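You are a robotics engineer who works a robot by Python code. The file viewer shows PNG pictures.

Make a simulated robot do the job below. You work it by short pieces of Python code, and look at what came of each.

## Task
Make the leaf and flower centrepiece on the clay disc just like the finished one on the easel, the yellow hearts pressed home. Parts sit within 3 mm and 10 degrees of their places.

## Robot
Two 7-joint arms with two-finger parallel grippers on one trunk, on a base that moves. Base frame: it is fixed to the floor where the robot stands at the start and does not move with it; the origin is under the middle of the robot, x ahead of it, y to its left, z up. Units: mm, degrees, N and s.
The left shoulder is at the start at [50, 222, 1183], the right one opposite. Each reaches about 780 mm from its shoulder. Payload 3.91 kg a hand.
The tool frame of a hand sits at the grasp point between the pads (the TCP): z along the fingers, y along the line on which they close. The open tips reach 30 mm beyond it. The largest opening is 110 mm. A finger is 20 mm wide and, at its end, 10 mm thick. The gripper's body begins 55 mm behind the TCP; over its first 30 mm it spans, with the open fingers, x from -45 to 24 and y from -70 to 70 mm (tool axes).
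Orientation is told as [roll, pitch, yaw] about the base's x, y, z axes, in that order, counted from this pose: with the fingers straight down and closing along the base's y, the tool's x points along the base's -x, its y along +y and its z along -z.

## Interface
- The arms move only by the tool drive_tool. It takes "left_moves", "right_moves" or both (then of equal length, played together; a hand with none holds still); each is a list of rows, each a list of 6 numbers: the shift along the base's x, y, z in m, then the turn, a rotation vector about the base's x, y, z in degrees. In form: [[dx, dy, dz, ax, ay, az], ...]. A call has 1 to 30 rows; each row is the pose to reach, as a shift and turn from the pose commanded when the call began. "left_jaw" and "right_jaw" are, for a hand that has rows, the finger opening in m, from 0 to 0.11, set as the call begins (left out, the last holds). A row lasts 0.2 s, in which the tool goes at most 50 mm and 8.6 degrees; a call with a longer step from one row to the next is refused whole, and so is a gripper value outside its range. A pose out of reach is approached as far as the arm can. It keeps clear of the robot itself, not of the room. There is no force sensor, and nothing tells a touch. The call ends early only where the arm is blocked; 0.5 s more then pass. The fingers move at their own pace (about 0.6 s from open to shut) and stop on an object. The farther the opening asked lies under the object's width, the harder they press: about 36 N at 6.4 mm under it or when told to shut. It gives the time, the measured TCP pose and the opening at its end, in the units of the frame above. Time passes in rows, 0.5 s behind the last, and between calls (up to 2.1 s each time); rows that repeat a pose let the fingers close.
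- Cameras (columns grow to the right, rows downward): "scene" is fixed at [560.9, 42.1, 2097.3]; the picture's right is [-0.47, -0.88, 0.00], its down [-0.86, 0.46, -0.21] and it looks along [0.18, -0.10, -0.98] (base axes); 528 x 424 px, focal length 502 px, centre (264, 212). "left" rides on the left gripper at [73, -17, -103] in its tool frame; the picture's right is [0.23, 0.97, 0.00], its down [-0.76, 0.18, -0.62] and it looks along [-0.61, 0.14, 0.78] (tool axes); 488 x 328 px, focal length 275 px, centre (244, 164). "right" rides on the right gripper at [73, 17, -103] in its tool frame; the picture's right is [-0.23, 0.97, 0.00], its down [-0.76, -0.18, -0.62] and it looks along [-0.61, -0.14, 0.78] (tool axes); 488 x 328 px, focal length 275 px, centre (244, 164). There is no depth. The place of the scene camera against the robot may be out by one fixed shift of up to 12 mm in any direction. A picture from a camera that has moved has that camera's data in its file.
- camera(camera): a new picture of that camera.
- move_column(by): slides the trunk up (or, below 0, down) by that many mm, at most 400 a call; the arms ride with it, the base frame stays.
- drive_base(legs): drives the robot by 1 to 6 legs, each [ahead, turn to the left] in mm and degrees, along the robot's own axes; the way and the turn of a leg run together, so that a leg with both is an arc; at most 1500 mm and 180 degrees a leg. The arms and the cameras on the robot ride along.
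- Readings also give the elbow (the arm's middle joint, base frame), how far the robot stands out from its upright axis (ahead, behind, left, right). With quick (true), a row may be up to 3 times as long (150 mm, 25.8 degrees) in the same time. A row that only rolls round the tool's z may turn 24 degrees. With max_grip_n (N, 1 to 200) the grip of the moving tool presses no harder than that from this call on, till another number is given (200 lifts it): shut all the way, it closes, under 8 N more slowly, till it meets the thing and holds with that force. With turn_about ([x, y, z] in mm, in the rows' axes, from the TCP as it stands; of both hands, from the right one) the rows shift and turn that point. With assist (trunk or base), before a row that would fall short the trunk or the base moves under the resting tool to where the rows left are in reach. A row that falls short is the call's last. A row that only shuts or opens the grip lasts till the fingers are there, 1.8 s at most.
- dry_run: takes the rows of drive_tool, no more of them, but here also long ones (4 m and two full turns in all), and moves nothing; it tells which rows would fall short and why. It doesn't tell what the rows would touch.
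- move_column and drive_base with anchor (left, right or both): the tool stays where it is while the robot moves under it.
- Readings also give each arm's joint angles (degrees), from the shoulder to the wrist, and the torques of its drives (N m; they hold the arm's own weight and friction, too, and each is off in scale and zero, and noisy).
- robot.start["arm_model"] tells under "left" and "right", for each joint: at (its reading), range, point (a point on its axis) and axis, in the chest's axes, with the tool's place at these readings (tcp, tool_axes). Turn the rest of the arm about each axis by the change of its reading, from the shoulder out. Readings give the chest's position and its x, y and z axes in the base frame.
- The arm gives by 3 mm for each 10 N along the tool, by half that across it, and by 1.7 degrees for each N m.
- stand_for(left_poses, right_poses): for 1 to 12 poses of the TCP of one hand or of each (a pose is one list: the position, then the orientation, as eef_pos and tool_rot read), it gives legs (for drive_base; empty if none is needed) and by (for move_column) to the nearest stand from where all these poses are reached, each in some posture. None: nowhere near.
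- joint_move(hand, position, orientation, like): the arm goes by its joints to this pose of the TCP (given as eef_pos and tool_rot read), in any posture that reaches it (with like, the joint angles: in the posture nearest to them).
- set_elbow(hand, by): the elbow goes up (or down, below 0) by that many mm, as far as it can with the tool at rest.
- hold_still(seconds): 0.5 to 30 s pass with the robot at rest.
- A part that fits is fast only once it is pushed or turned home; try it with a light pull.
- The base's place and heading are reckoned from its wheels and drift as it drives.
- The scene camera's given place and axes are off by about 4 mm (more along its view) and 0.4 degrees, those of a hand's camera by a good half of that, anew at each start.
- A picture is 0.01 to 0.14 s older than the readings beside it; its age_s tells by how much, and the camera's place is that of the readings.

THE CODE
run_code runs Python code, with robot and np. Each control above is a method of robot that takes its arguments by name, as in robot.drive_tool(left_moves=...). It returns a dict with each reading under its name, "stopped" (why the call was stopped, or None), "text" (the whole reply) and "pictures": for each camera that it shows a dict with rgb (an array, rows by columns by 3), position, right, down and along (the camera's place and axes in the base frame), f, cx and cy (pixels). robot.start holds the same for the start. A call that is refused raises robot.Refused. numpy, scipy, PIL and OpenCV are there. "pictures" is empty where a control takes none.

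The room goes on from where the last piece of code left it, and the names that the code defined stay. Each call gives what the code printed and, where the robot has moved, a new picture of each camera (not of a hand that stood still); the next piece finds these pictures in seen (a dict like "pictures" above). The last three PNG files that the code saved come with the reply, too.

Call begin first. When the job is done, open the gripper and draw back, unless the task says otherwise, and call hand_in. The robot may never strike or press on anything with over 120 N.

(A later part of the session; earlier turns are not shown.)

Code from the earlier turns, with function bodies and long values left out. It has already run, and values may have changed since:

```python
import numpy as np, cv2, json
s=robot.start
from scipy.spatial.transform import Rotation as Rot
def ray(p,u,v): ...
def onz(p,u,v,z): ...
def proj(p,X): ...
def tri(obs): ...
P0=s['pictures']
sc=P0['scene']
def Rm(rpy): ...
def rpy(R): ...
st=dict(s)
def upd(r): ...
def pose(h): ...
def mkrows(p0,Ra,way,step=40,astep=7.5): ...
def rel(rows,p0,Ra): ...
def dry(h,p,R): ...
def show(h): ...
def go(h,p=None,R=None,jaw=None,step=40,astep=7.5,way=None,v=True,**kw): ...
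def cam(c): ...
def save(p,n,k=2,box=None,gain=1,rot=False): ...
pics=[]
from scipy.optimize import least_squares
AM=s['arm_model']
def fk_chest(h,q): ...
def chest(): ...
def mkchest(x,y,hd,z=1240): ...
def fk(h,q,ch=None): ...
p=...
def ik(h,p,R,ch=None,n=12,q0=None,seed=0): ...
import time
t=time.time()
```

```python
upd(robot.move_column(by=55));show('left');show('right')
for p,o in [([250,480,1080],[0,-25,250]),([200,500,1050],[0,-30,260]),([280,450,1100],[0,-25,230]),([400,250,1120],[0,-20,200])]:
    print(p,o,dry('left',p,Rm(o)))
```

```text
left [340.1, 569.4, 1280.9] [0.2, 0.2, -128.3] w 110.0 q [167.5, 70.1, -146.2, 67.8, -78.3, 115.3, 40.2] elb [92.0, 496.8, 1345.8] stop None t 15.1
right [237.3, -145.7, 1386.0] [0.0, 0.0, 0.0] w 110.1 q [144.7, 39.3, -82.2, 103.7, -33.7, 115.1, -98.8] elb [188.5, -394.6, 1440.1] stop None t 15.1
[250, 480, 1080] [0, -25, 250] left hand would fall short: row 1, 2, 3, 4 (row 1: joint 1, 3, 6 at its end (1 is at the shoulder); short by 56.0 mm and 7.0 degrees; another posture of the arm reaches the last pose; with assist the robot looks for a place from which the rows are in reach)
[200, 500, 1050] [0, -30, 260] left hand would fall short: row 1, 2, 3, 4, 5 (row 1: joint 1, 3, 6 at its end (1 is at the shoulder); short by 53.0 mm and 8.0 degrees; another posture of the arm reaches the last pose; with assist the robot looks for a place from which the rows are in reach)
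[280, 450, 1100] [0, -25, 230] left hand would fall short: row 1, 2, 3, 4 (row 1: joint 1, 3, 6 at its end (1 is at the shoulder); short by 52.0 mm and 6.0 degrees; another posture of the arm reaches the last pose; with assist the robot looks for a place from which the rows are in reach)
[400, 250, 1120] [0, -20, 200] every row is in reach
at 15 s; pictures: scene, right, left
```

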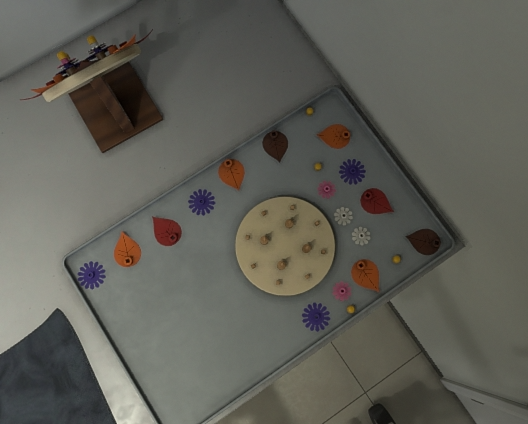

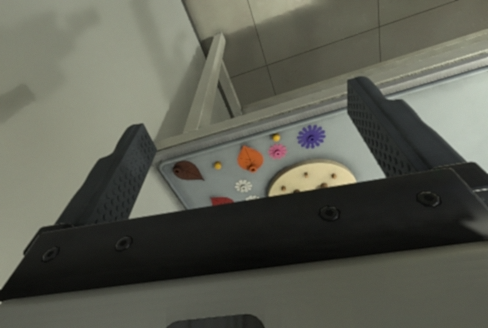

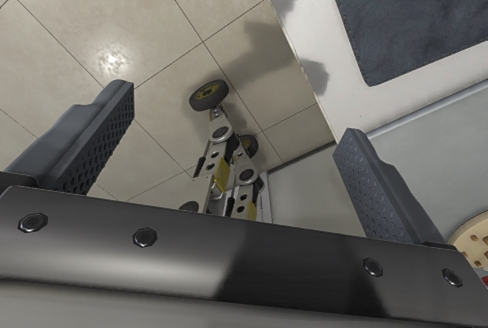

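```python
go('left',way=[([400,300,1200],Rm([0,-10,205])),([380,270,1130],Rm([0,-35,200]))])
p=cam('left');pics.append(p);save(p,'a.png',2,rot=True,gain=1.2);pA=p
print(dry('left',[300,380,1120],Rm([0,-40,220])))
```

```text
left [381.6, 268.6, 1130.5] [-0.2, -35.2, -159.5] w 110.0 q [119.8, 50.2, -124.2, 89.3, -43.4, 102.4, 52.9] elb [230.9, 436.7, 1327.2] stop None t 18.0
every row is in reach
at 18 s; pictures: scene, left, a.png
```

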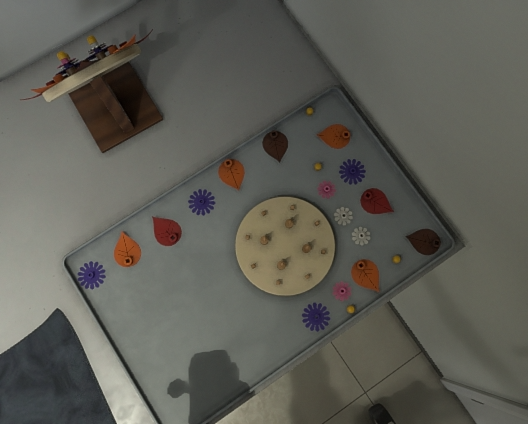

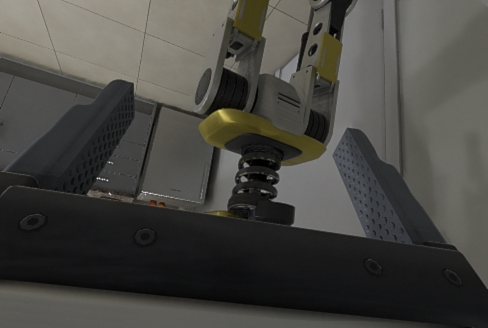

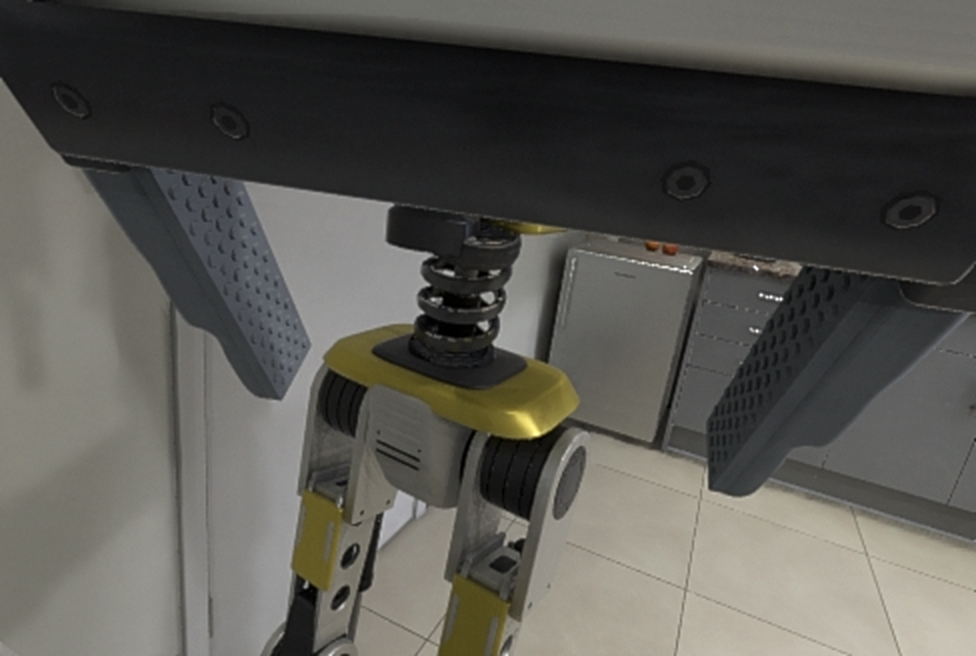

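```python
go('left',[250,420,1120],Rm([0,-40,228]))
p=cam('left');pics.append(p);save(p,'a.png',2.5,rot=False,gain=1.3);pB=p
save(pA,'b.png',2.5,gain=1.3)
print(dry('left',[100,480,1050],Rm([0,-40,255])))
```

```text
left [269.2, 395.9, 1123.9] [0.6, -38.9, -137.1] w 110.0 q [134.2, 89.5, -128.0, 101.6, -53.1, 115.6, 65.2] elb [71.5, 519.3, 1239.3] stop None t 19.6
left hand would fall short: row 1, 2, 3, 4 (row 1: joint 6 at its end (1 is at the shoulder); short by 51.0 mm and 8.0 degrees; another posture of the arm reaches the last pose; with assist the robot looks for a place from which the rows are in reach)
at 20 s; pictures: scene, left, a.png, b.png
```

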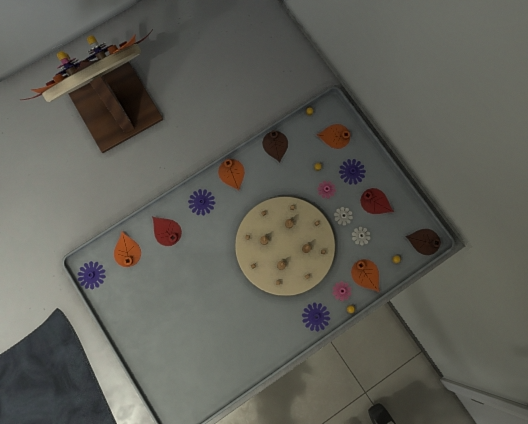

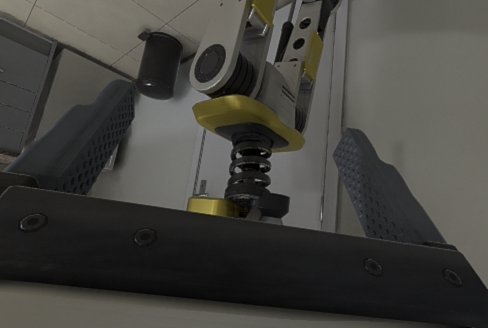

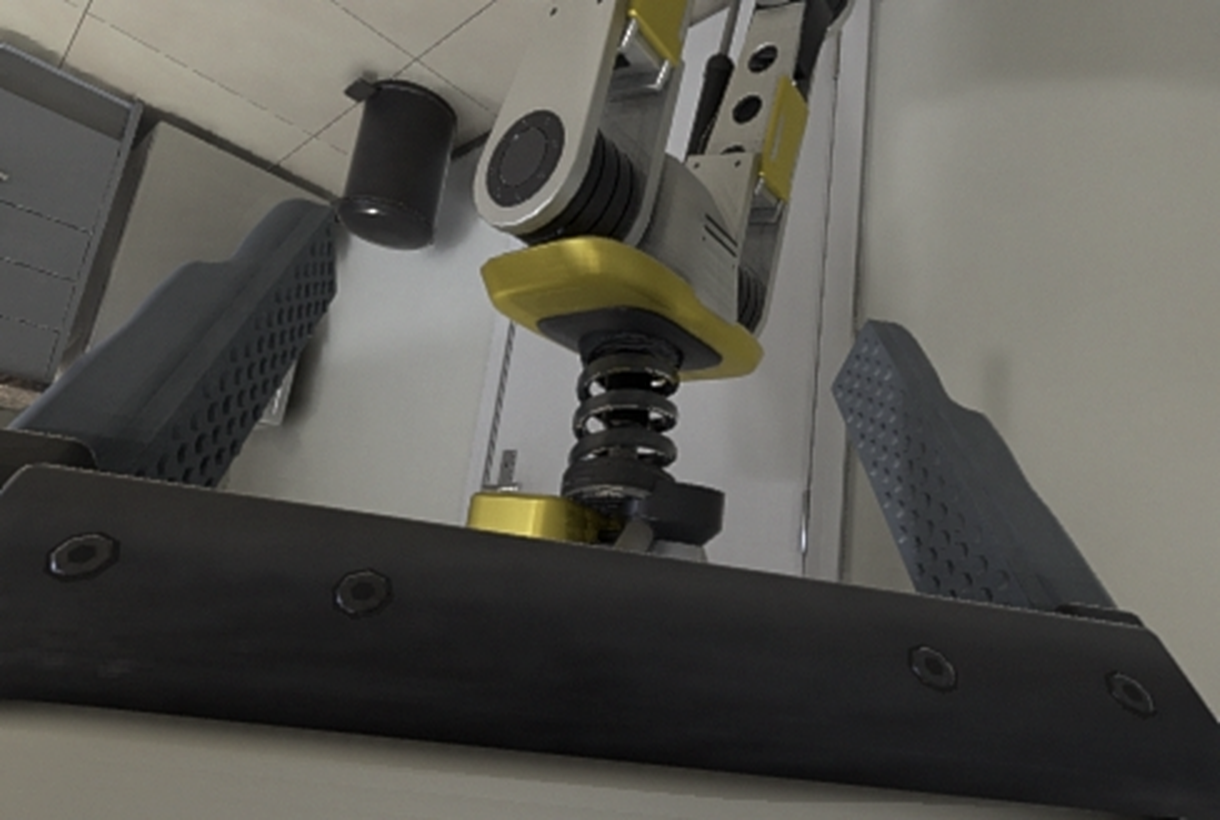

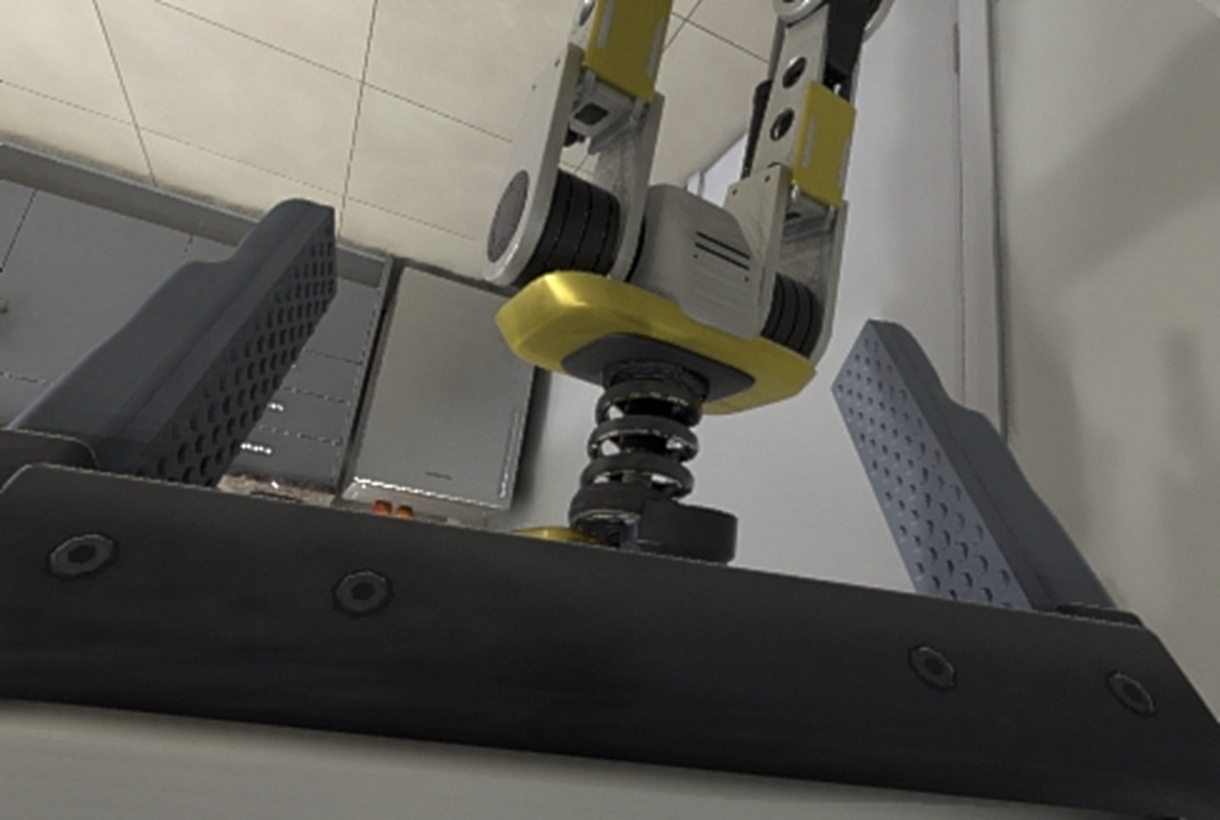

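```python
def t2(a,b): 
    X,e=tri([(pA,a[0]/2.5,a[1]/2.5),(pB,b[0]/2.5,b[1]/2.5)]);print(X.round(),e)
t2((556,272),(590,238)) # left front corner of plate
t2((497,318),(482,268))
t2((815,370),(764,348))
t2((510,215),(525,160)) # hip hub
t2((698,235),(708,214)) # vent
t2((592,112),(636,52)) # thigh
t2((737,535),(724,512))
t2((650,400),(628,378))
for uv in [(465,246),(390,302),(215,423)]: print(onz(sc,*uv,988).round())
```

```text
[ 25. 139. 916.] [array([-0. , -0.1]), array([-0. ,  0.1])]
[-88. 143. 922.] [array([-0.1,  0.4]), array([ 0.1, -0.5])]
[  42. -134.  915.] [array([ 0.3, -2.1]), array([-0.5,  1.9])]
[-30. 168. 850.] [array([-0. ,  0.2]), array([ 0.1, -0.2])]
[ 57.  29. 846.] [array([ 0.1, -1.2]), array([-0.4,  1.1])]
[ 43. 141. 766.] [array([-0. , -3.2]), array([-0.9,  3.4])]
[  71.  -29. 1096.] [array([ 0.1, -0.6]), array([-0.1,  0.5])]
[-20.   9. 980.] [array([-0.2,  1.1]), array([ 0.3, -1. ])]
[ 488. -426.  988.]
[ 462. -215.  988.]
[421. 232. 988.]
at 20 s; pictures: none, as the robot has not moved
```

```python
go('left',way=[([400,300,1250],Rm([0,-10,180])),([480,200,1300],Rm([0,0,90])),([480,150,1280],Rm([0,-30,0]))])
pE=cam('left');save(pE,'a.png',3,gain=1.2)
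go('left',[380,150,1330],Rm([0,0,0]))
print(st['stands out'])
```

```text
left [482.3, 151.7, 1281.0] [0.1, -30.2, 0.0] w 110.0 q [126.0, 39.3, -95.5, 101.6, -86.0, 87.4, -118.0] elb [248.5, 396.2, 1379.4] stop None t 27.2
left [379.0, 148.7, 1330.3] [-0.2, 0.1, -0.2] w 110.0 q [135.5, 34.5, -96.7, 90.5, -51.3, 108.2, -119.9] elb [229.7, 374.8, 1415.8] stop None t 28.8
[426.0, 293.0, 440.0, 457.0]
at 29 s; pictures: scene, left, a.png
```

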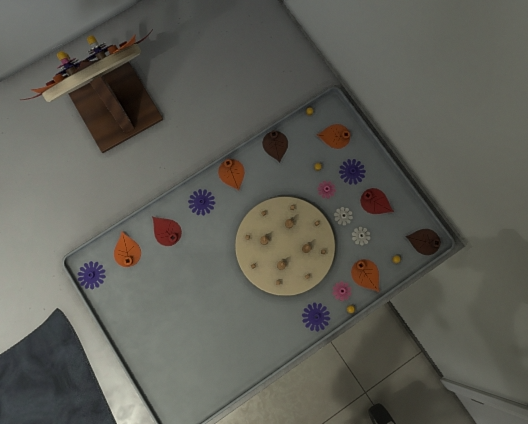

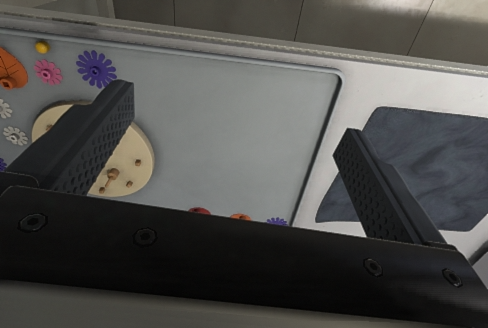

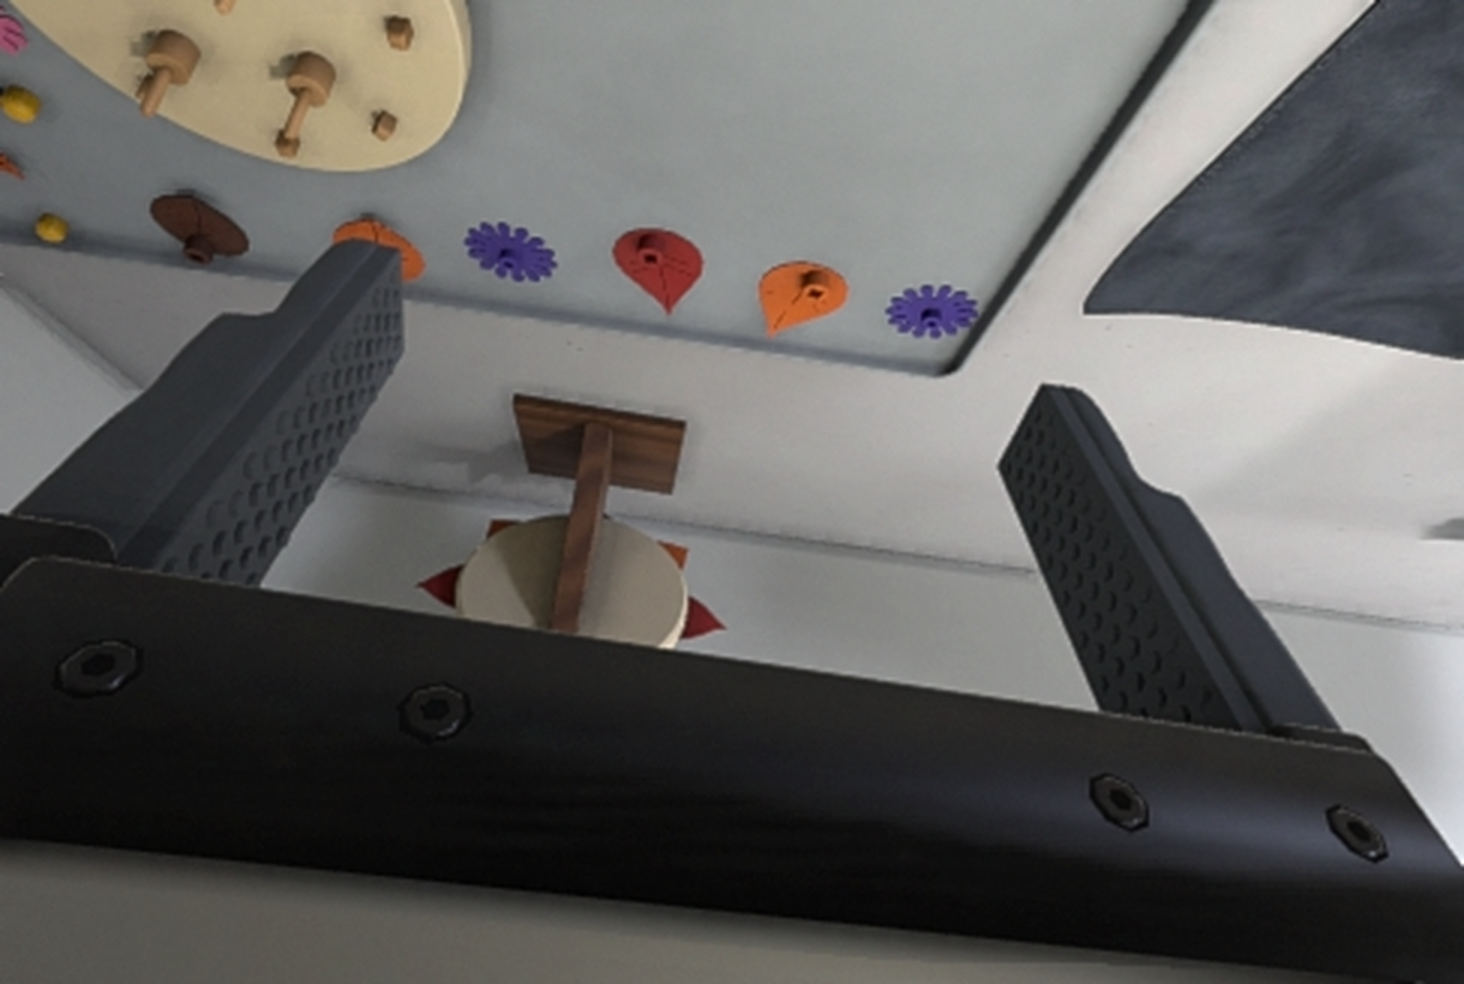

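```python
print(tri([(sc,20,99.5),(pE,725/3,628/3)]))
print(tri([(sc,153,29.5),(pE,417/3,586/3)]))
print(tri([(sc,103,152),(pE,686/3,422/3)]))
print(tri([(sc,163,118),(pE,514/3,396/3)]))
print(tri([(sc,91,275),(pE,932/3,318/3)]))
r=upd(robot.drive_base(legs=[[0,90],[350,0]]));print(r['text'])
```

```text
(array([1171.70910428,  271.32904405, 1154.00629875]), [array([ 0.7, -0.4]), array([0.5, 0.2])])
(array([1184.00108477,  -30.23751686, 1157.80468491]), [array([ 0., -0.]), array([0., 0.])])
(array([1067.01525319,  192.71699461,  989.21841702]), [array([ 0.4, -0.2]), array([0.3, 0.1])])
(array([1075.08757392,   33.45395078,  992.88269524]), [array([ 0.7, -0.2]), array([0.6, 0.2])])
(array([819.54426903, 330.02910341, 996.676824  ]), [array([ 0.7, -0.6]), array([0.9, 0.2])])
time: 35.2
left_eef_pos: [-155.7, 733.0, 1328.7]
left_tool_rot: [-0.1, 0.1, 90.3]
left_grip_width: 110.0
left_joint angles: [135.3, 34.7, -96.6, 90.7, -51.5, 108.2, -119.9]
left_joint torques: [11.06, -1.86, 4.12, -2.8, 0.03, 0.18, -0.05]
left_elbow: [-382.5, 583.0, 1419.1]
right_eef_pos: [139.9, 594.3, 1386.1]
right_tool_rot: [0.0, -0.1, 90.4]
right_grip_width: 110.1
right_joint angles: [144.8, 39.1, -82.2, 103.2, -33.7, 115.3, -98.9]
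right_joint torques: [8.13, -2.67, 3.04, -3.46, 0.14, -0.03, -0.01]
right_elbow: [387.5, 546.4, 1436.4]
trunk travel left (down, up): [-479.0, 4.0]
robot x, y, heading: [-9.2, 353.7, 90.2]
stands out: [426.0, 293.0, 440.0, 458.0]
chest position: [-6.2, 356.6, 1236.6]
chest axes: [[-0.007, 1.0, -0.0004], [-1.0, -0.007, 0.0], [0.0, 0.0004, 1.0]]
at 35 s; pictures: scene, right, left
```

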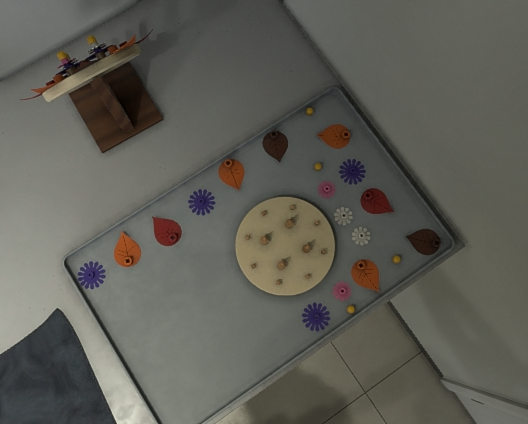

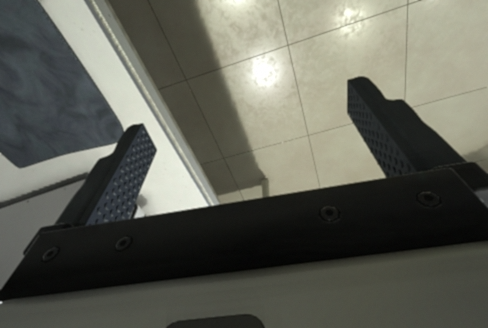

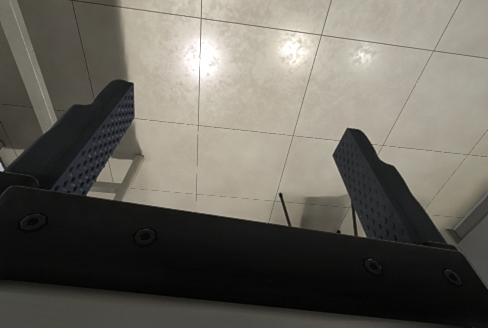

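```python
r=upd(robot.drive_base(legs=[[0,-175]]));print(st['robot x, y, heading'],st['chest position'],st['stopped'])
qh=np.array([10,12,0,25,0,0,0.])
p,R,pts=fk('right',qh);print(p.round(),rpy(R).round(1),pts.round())
q0=np.array(st['right_joint angles'])
for a in np.linspace(0,1,7):
    pp,_,pts=fk('right',q0+(qh-q0)*a);print(pp.round(),pts[3].round())
```

```text
[-5.7, 356.0, -81.9] [-6.2, 356.5, 1236.7] None
[-324.  -70.  560.] [-14.4 -34.4 -75.5] [[-155.  284. 1237.]
 [-219.  275. 1237.]
 [-235.  257. 1151.]
 [-270.  196.  953.]
 [-284.  158.  868.]
 [-304.   42.  712.]
 [-310.    9.  668.]]
[-116.   99. 1386.] [-369.  113. 1437.]
[ -25.   65. 1413.] [-340.   43. 1379.]
[  17.  -30. 1457.] [-315.   -2. 1293.]
[ -12. -203. 1424.] [-295.  -10. 1191.]
[-104. -366. 1222.] [-281.   23. 1090.]
[-227. -354.  875.] [-273.   95. 1005.]
[-324.  -70.  560.] [-270.  196.  953.]
at 43 s; pictures: scene, right, left
```

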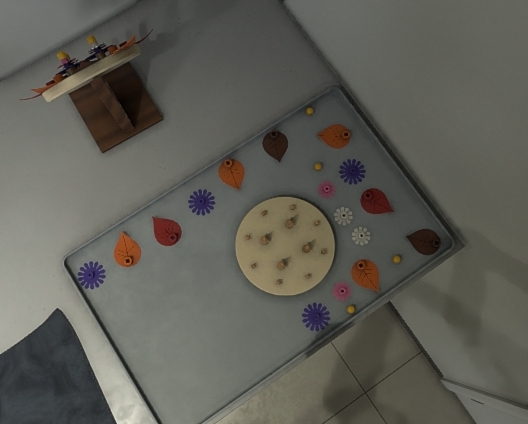

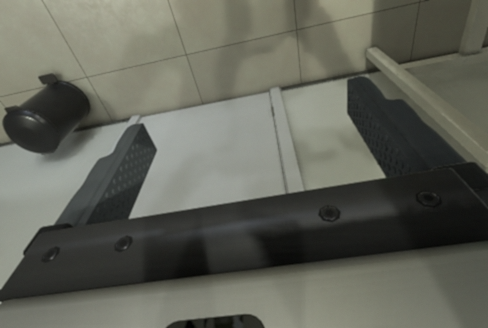

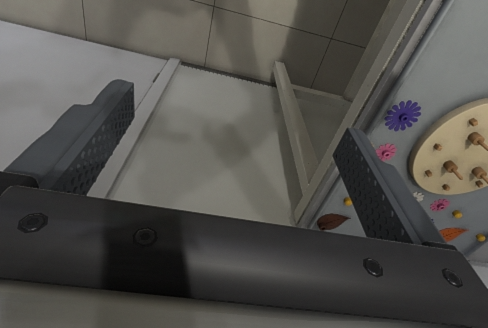

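```python
def rb(p):
    c,C=chest();return np.r_[(C@np.array([p[0],p[1],0.])+c)[:2],p[2]]
def hd(): 
    c,C=chest();return np.degrees(np.arctan2(C[1,0],C[0,0]))
H=hd()
way=[(rb([300,-250,1200]),Rm([0,0,H])),(rb([300,-290,900]),Rm([0,-15,H])),(rb([220,-320,650]),Rm([0,-20,H])),(rb([110,-330,540]),Rm([0,-15,H]))]
p0,Ra=pose('right')
print(robot.dry_run(right_moves=rel(mkrows(p0,Ra,way,60,15),p0,Ra))['text'])
for w in way: go('right',*w)
print(st['stands out'])
```

```text
every row is in reach
right [-211.7, 23.6, 1199.3] [0.1, 0.1, -81.6] w 110.1 q [123.0, 68.2, -91.5, 128.1, -61.7, 104.7, -116.5] elb [-468.1, 126.9, 1308.0] stop None t 44.2
right [-245.7, 18.3, 904.9] [-0.3, -15.0, -81.7] w 110.1 q [79.3, 79.1, -118.4, 135.7, -137.0, 60.2, -108.6] elb [-495.4, 161.0, 1218.4] stop None t 46.2
right [-295.7, 92.8, 645.8] [0.4, -20.0, -81.8] w 110.1 q [-31.8, 29.6, -10.5, 91.7, -163.8, 35.6, -163.1] elb [-379.8, 371.1, 1004.3] stop None t 49.1
right [-314.5, 201.1, 541.0] [-0.1, -15.3, -81.6] w 110.1 q [-28.5, 22.6, -16.4, 61.2, -162.6, 13.8, -169.6] elb [-343.5, 370.1, 984.3] stop None t 50.3
[426.0, 293.0, 441.0, 399.0]
at 50 s; pictures: scene, right
```

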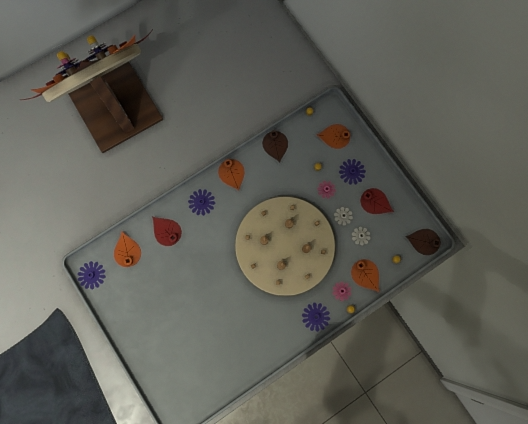

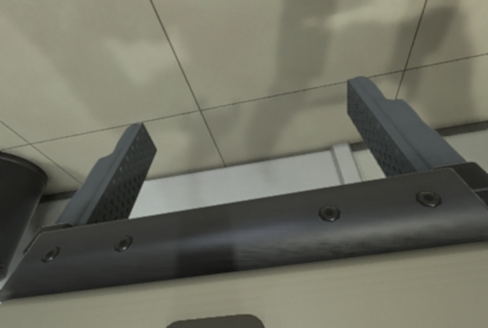

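```python
def drive_to(x,y,h=None,back=False):
    c,_=chest();H=hd();d=np.array([x,y])-c[:2];L=np.linalg.norm(d)
    a=np.degrees(np.arctan2(d[1],d[0]))
    if back: a+=180;L=-L
    w=lambda t:(t+180)%360-180
    legs=[[0,w(a-H)],[L,0]]
    if h is not None: legs.append([0,w(h-a)])
    legs=[l for l in legs if abs(l[0])>1 or abs(l[1])>0.3]
    r=upd(robot.drive_base(legs=legs));print(legs,st['robot x, y, heading'],st['chest position'],round(hd(),1),st['stopped'])
drive_to(185,125)
p=cam('left');sc2=cam('scene')
save(p,'a.png',3)
```

```text
[[0, np.float64(31.224504798719124)], [np.float64(298.9555318103346), 0]] [183.1, 122.4, -51.4] [182.2, 121.9, 1237.3] -51.6 None
at 54 s; pictures: scene, right, left, a.png
```

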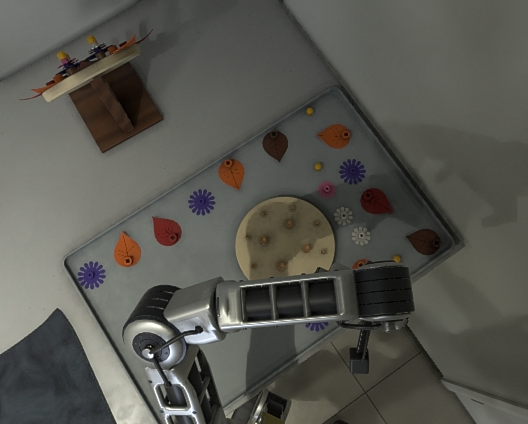

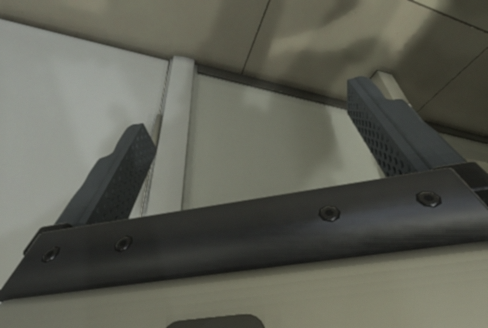

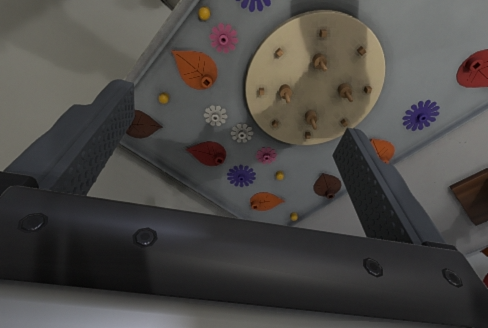

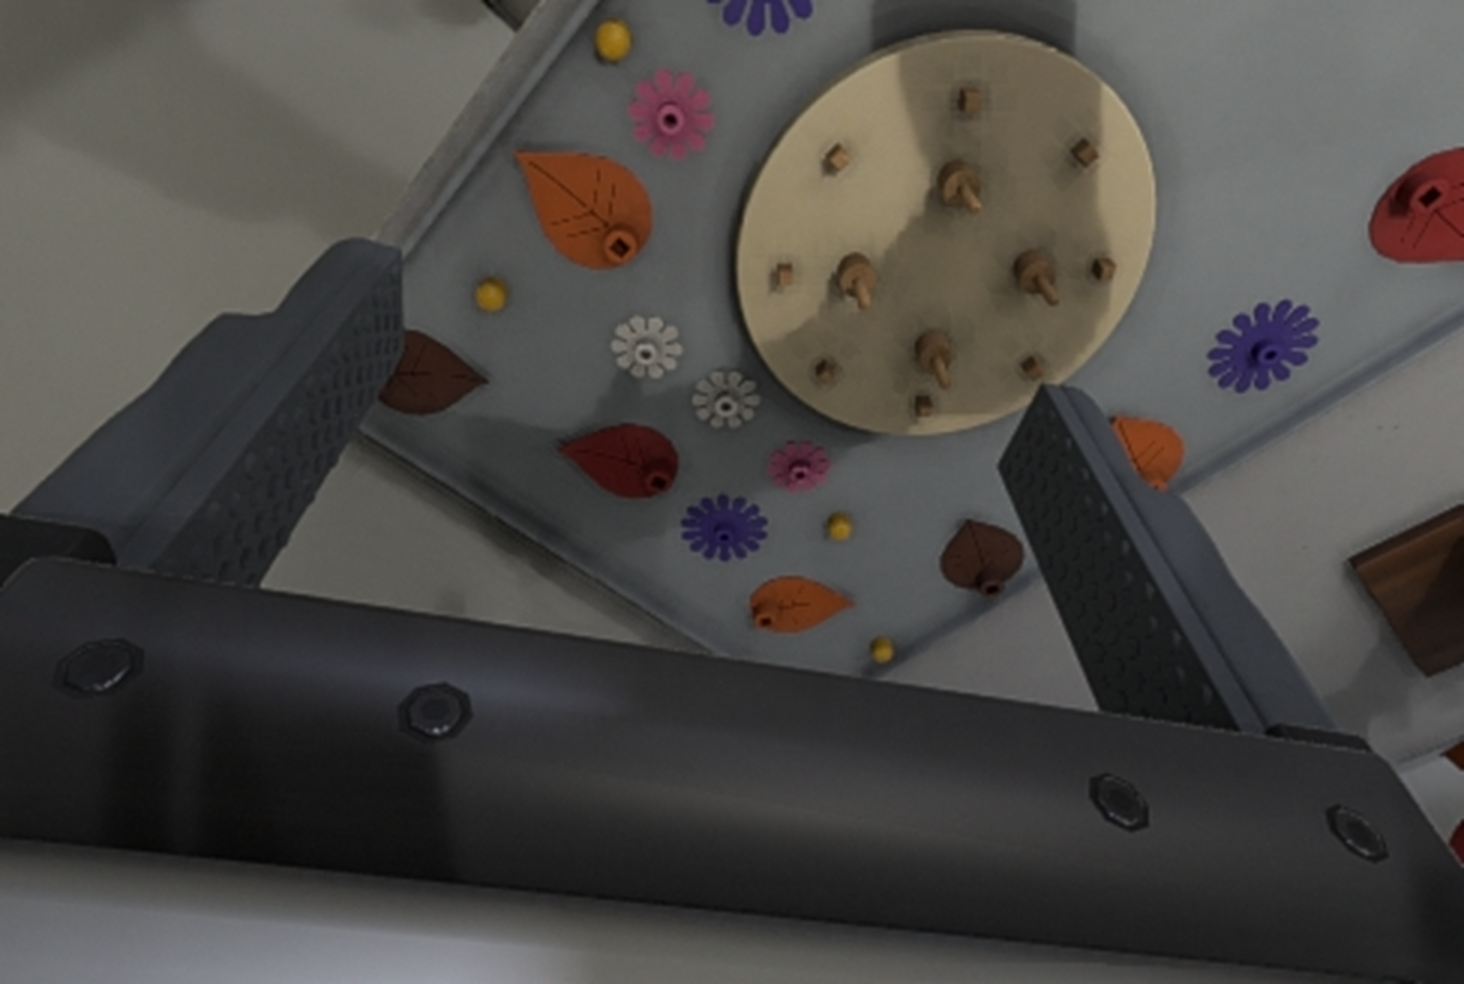

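```python
S0={'y1':(351,309.3),'pk1':(342.3,291),'y2':(396.4,259),'w1':(361.4,235.5),'w2':(343.7,215.4),'pk2':(327,188.7),'y3':(318.2,166.3),'y4':(309.8,111),'pu2':(352.7,170.8),'pu3':(201.4,201.3)}
L0={'y1':(613,41),'pk1':(671,119),'y2':(491,295),'w1':(646,353),'w2':(725,406),'pk2':(800,472),'y3':(839,527),'y4':(882,650),'pu2':(724,537),'pu3':(1269,354)}
for k in S0:
    a=onz(sc,*S0[k],1003);b=onz(p,L0[k][0]/3,L0[k][1]/3,1003);print(k,a.round(),(b-a).round(1))
print(sc2['position'],sc2['right'])
```

```text
y1 [ 489. -131. 1003.] [9.2 5.9 0. ]
pk1 [ 531. -133. 1003.] [9.1 7.4 0. ]
y2 [ 536. -272. 1003.] [11.6  6.9  0. ]
w1 [ 616. -231. 1003.] [11.6  8.8  0. ]
w2 [ 674. -219. 1003.] [11.3 10.1  0. ]
pk2 [ 745. -217. 1003.] [10.2 14.   0. ]
y3 [ 800. -225. 1003.] [10.2 15.7  0. ]
y4 [ 926. -273. 1003.] [10.6 19.3  0. ]
pu2 [ 754. -289. 1003.] [14.2 12.   0. ]
pu3 [ 852.   45. 1003.] [ 3.9 16.7  0. ]
[ 560.9   42.  2097.3] [-0.4708 -0.8822  0.    ]
at 54 s; pictures: none, as the robot has not moved
```

```python
r=upd(robot.drive_base(legs=[[100,0]]));print(st['robot x, y, heading'],st['chest position'],round(hd(),1),st['stopped']);show('left')
# camera in tool frame
pl=P0['left'];Rt=Rm(s['left_tool_rot'])
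CAMR=Rt.T@np.array([pl['right'],pl['down'],pl['along']]).T
CAMP=Rt.T@(pl['position']-np.array(s['left_eef_pos']))
print(CAMR,CAMP)
def campose(p,R):
    C=R@CAMR
    return dict(position=p+R@CAMP,right=C[:,0],down=C[:,1],along=C[:,2],f=275.1,cx=244.,cy=164.)
def tool_for_cam(cp,R): return np.array(cp,float)-R@CAMP
sh=fk('left',st['left_joint angles'])[2][1];print('shoulder',sh)
M=np.array([1172,140,1155.]);Nn=np.array([0.84,0.09,0.53])
for pit in (25,35,45,55):
  for z in (1330,1380,1430,1480):
    R=Rm([0,pit,180])
    wr_off=R@np.array([0,0,-190.])-R@CAMP  # wrist relative to camera
    dz=z+wr_off[2]-sh[2];dx=np.sqrt(578**2-dz**2)
    cp=np.array([sh[0]+dx-wr_off[0],130,z]);tp=tool_for_cam(cp,R)
    d=cp-M
    print(pit,z,'cam',cp.round(),'tcp',tp.round(),'graze',np.degrees(np.arcsin(d@Nn/np.linalg.norm(d))).round(),'px',proj(campose(tp,R),M).round())
```

```text
[241.8, 42.1, -51.4] [245.4, 41.9, 1237.0] -51.6 None
left [596.8, -164.5, 1329.6] [-0.1, 0.1, -51.6] w 110.0 q [135.2, 34.7, -96.5, 90.8, -51.6, 108.2, -119.8] elb [683.1, 91.7, 1418.8] stop None t 55.4
[[ 2.26400405e-01 -7.60119963e-01 -6.09010833e-01]
 [ 9.73996627e-01  1.76871708e-01  1.41339671e-01]
 [ 1.95143346e-04 -6.25127611e-01  7.80538265e-01]] [  74.10851611  -17.27099373 -102.07081177]
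shoulder [ 450.62758  140.66898 1236.975  ]
25 1330 cam [1115.  130. 1330.] tcp [1091.  113. 1206.] graze 14.0 px [218. -11.]
25 1380 cam [1100.  130. 1380.] tcp [1076.  113. 1256.] graze 14.0 px [221.  -9.]
25 1430 cam [1080.  130. 1430.] tcp [1056.  113. 1306.] graze 13.0 px [225. -13.]
25 1480 cam [1054.  130. 1480.] tcp [1030.  113. 1356.] graze 12.0 px [228. -22.]
35 1330 cam [1127.  130. 1330.] tcp [1124.  113. 1204.] graze 17.0 px [205.  67.]
35 1380 cam [1113.  130. 1380.] tcp [1111.  113. 1254.] graze 17.0 px [209.  68.]
35 1430 cam [1095.  130. 1430.] tcp [1093.  113. 1304.] graze 16.0 px [212.  63.]
35 1480 cam [1071.  130. 1480.] tcp [1069.  113. 1354.] graze 15.0 px [215.  55.]
45 1330 cam [1134.  130. 1330.] tcp [1154.  113. 1205.] graze 20.0 px [194. 129.]
45 1380 cam [1123.  130. 1380.] tcp [1142.  113. 1255.] graze 19.0 px [198. 129.]
45 1430 cam [1106.  130. 1430.] tcp [1126.  113. 1305.] graze 19.0 px [201. 125.]
45 1480 cam [1085.  130. 1480.] tcp [1105.  113. 1355.] graze 17.0 px [204. 117.]
55 1330 cam [1137.  130. 1330.] tcp [1178.  113. 1211.] graze 21.0 px [185. 182.]
55 1380 cam [1128.  130. 1380.] tcp [1169.  113. 1261.] graze 21.0 px [188. 183.]
55 1430 cam [1114.  130. 1430.] tcp [1155.  113. 1311.] graze 20.0 px [191. 179.]
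55 1480 cam [1094.  130. 1480.] tcp [1135.  113. 1361.] graze 18.0 px [194. 173.]
at 55 s; pictures: scene, right, left
```

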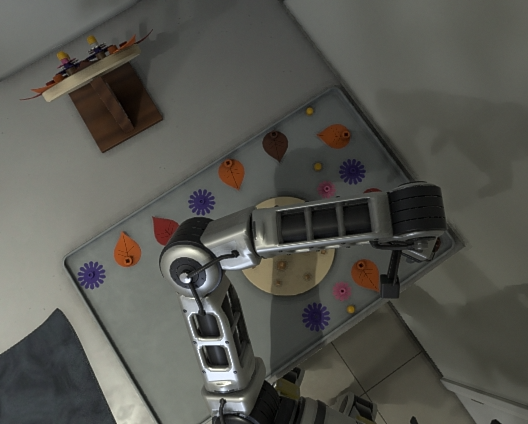

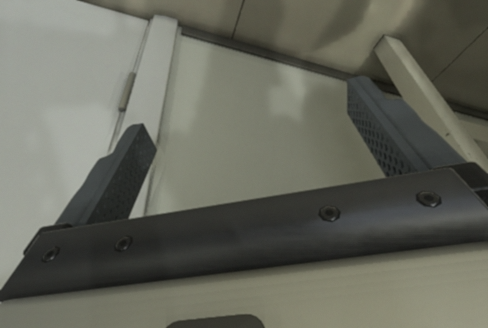

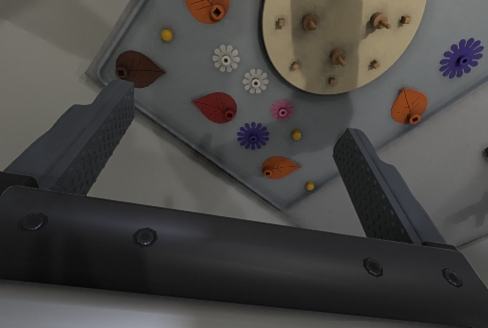

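```python
def dryway(h,way):
    p0,Ra=pose(h)
    rows=mkrows(p0,Ra,way,80,20)
    return robot.dry_run(**{h+'_moves':rel(rows,p0,Ra)})['text']
way=[([750,-50,1350],Rm([0,0,30])),([850,80,1360],Rm([0,0,120])),([950,113,1400],Rm([0,30,180]))]
print(dryway('left',way+[([1100,113,1365],Rm([0,45,180]))]))
go('left',way=way)
p=cam('left');save(p,'a.png',3)
```

```text
left hand would fall short: row 9, 10, 11 (row 9: joint 1, 3, 6 at its end (1 is at the shoulder); short by 17.0 mm and 9.0 degrees; another posture of the arm reaches the last pose; with assist the robot looks for a place from which the rows are in reach)
left [843.9, 50.6, 1365.6] [-5.3, 4.9, 106.9] w 110.0 q [168.4, 57.9, -140.7, 72.8, -67.2, 114.1, -18.4] elb [672.1, 253.4, 1398.2] stop None t 60.8
at 61 s; pictures: scene, left, a.png
```

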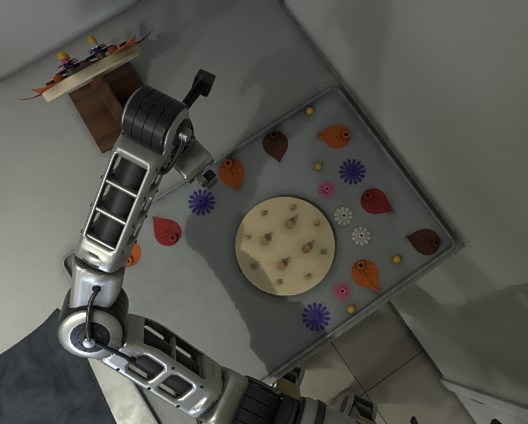

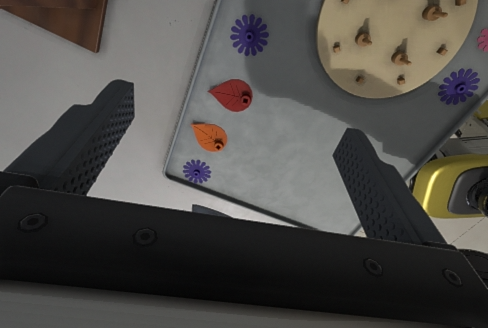

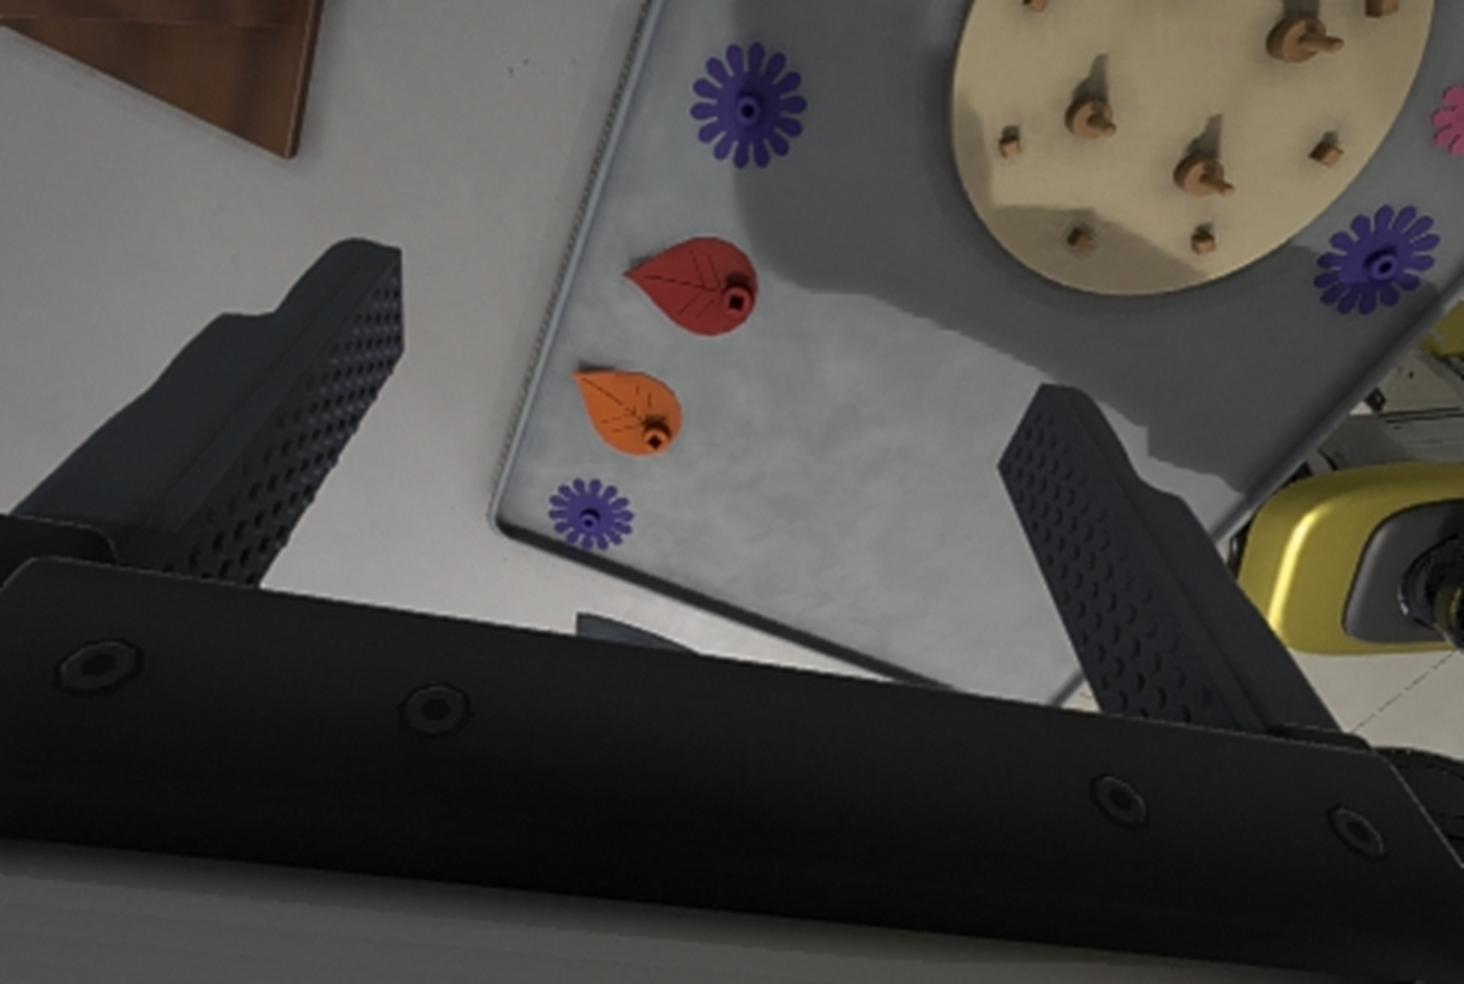

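```python
def Rt(tilt,yaw,az=0):
    ax=np.array([-np.sin(np.radians(az)),np.cos(np.radians(az)),0])
    return Rot.from_rotvec(-np.radians(tilt)*ax).as_matrix()@Rm([0,0,yaw])
way=[([930,60,1380],Rt(35,107)),([1000,100,1390],Rt(42,180))]
d=dryway('left',way+[([1100,113,1365],Rt(45,180))]);print(d)
if d.startswith('every'):
    go('left',way=way)
    p=cam('left');save(p,'a.png',3)
```

```text
every row is in reach
left [1000.6, 98.9, 1389.1] [0.0, 41.9, -179.9] w 110.0 q [150.6, 66.6, -114.8, 64.5, -112.8, 95.8, 35.1] elb [704.2, 247.8, 1353.2] stop None t 64.0
at 64 s; pictures: scene, left, a.png
```

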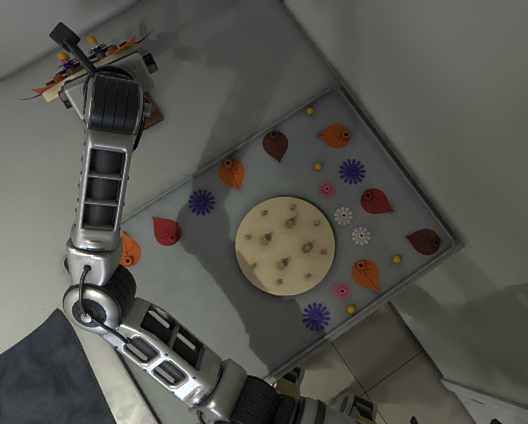

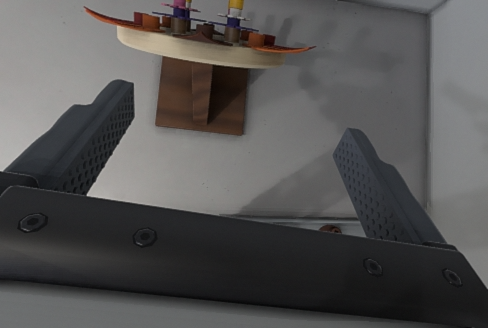

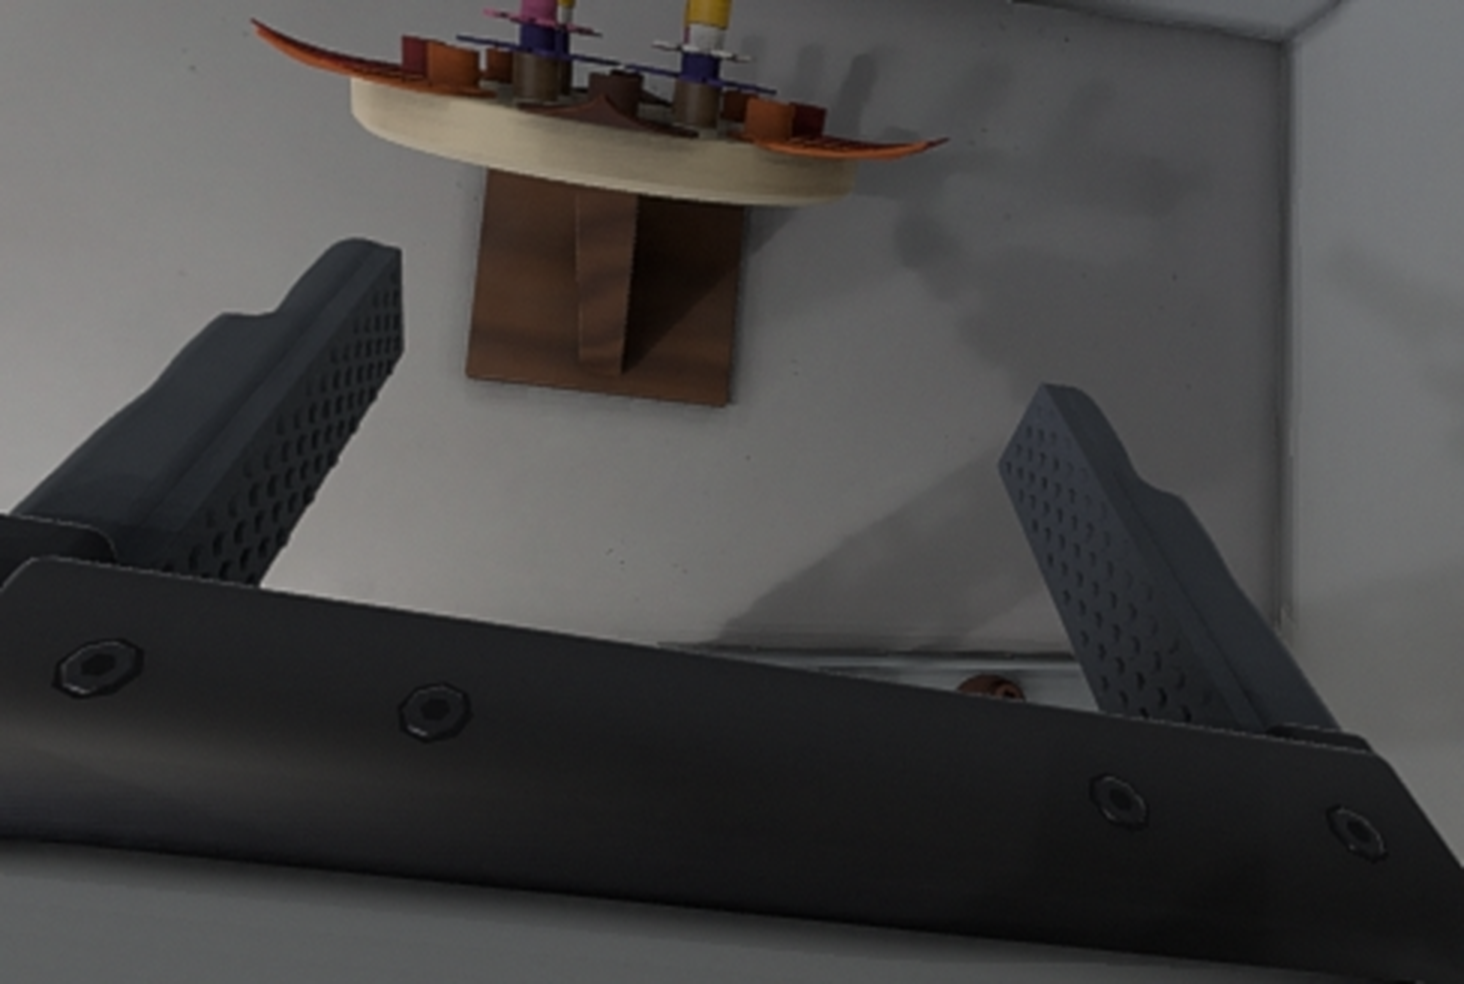

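```python
MP=[p]
def avgcam(c,n=4):
    ps=[cam(c) for i in range(n)]
    q=dict(ps[-1]);q['rgb']=np.mean([x['rgb'].astype(float) for x in ps],0)
    for k in('position','right','down','along'): q[k]=np.mean([x[k] for x in ps],0)
    return q
go('left',[1105,120,1362],Rt(46,180))
p=avgcam('left');MP.append(p);save(p,'a.png',5,box=(60,20,370,210),gain=1.5)
```

```text
left [1103.2, 120.0, 1363.1] [-0.5, 45.6, 179.6] w 110.0 q [134.2, 55.4, -111.9, 27.2, -106.6, 74.5, 15.9] elb [722.0, 179.6, 1358.2] stop None t 65.1
at 65 s; pictures: scene, left, a.png
```

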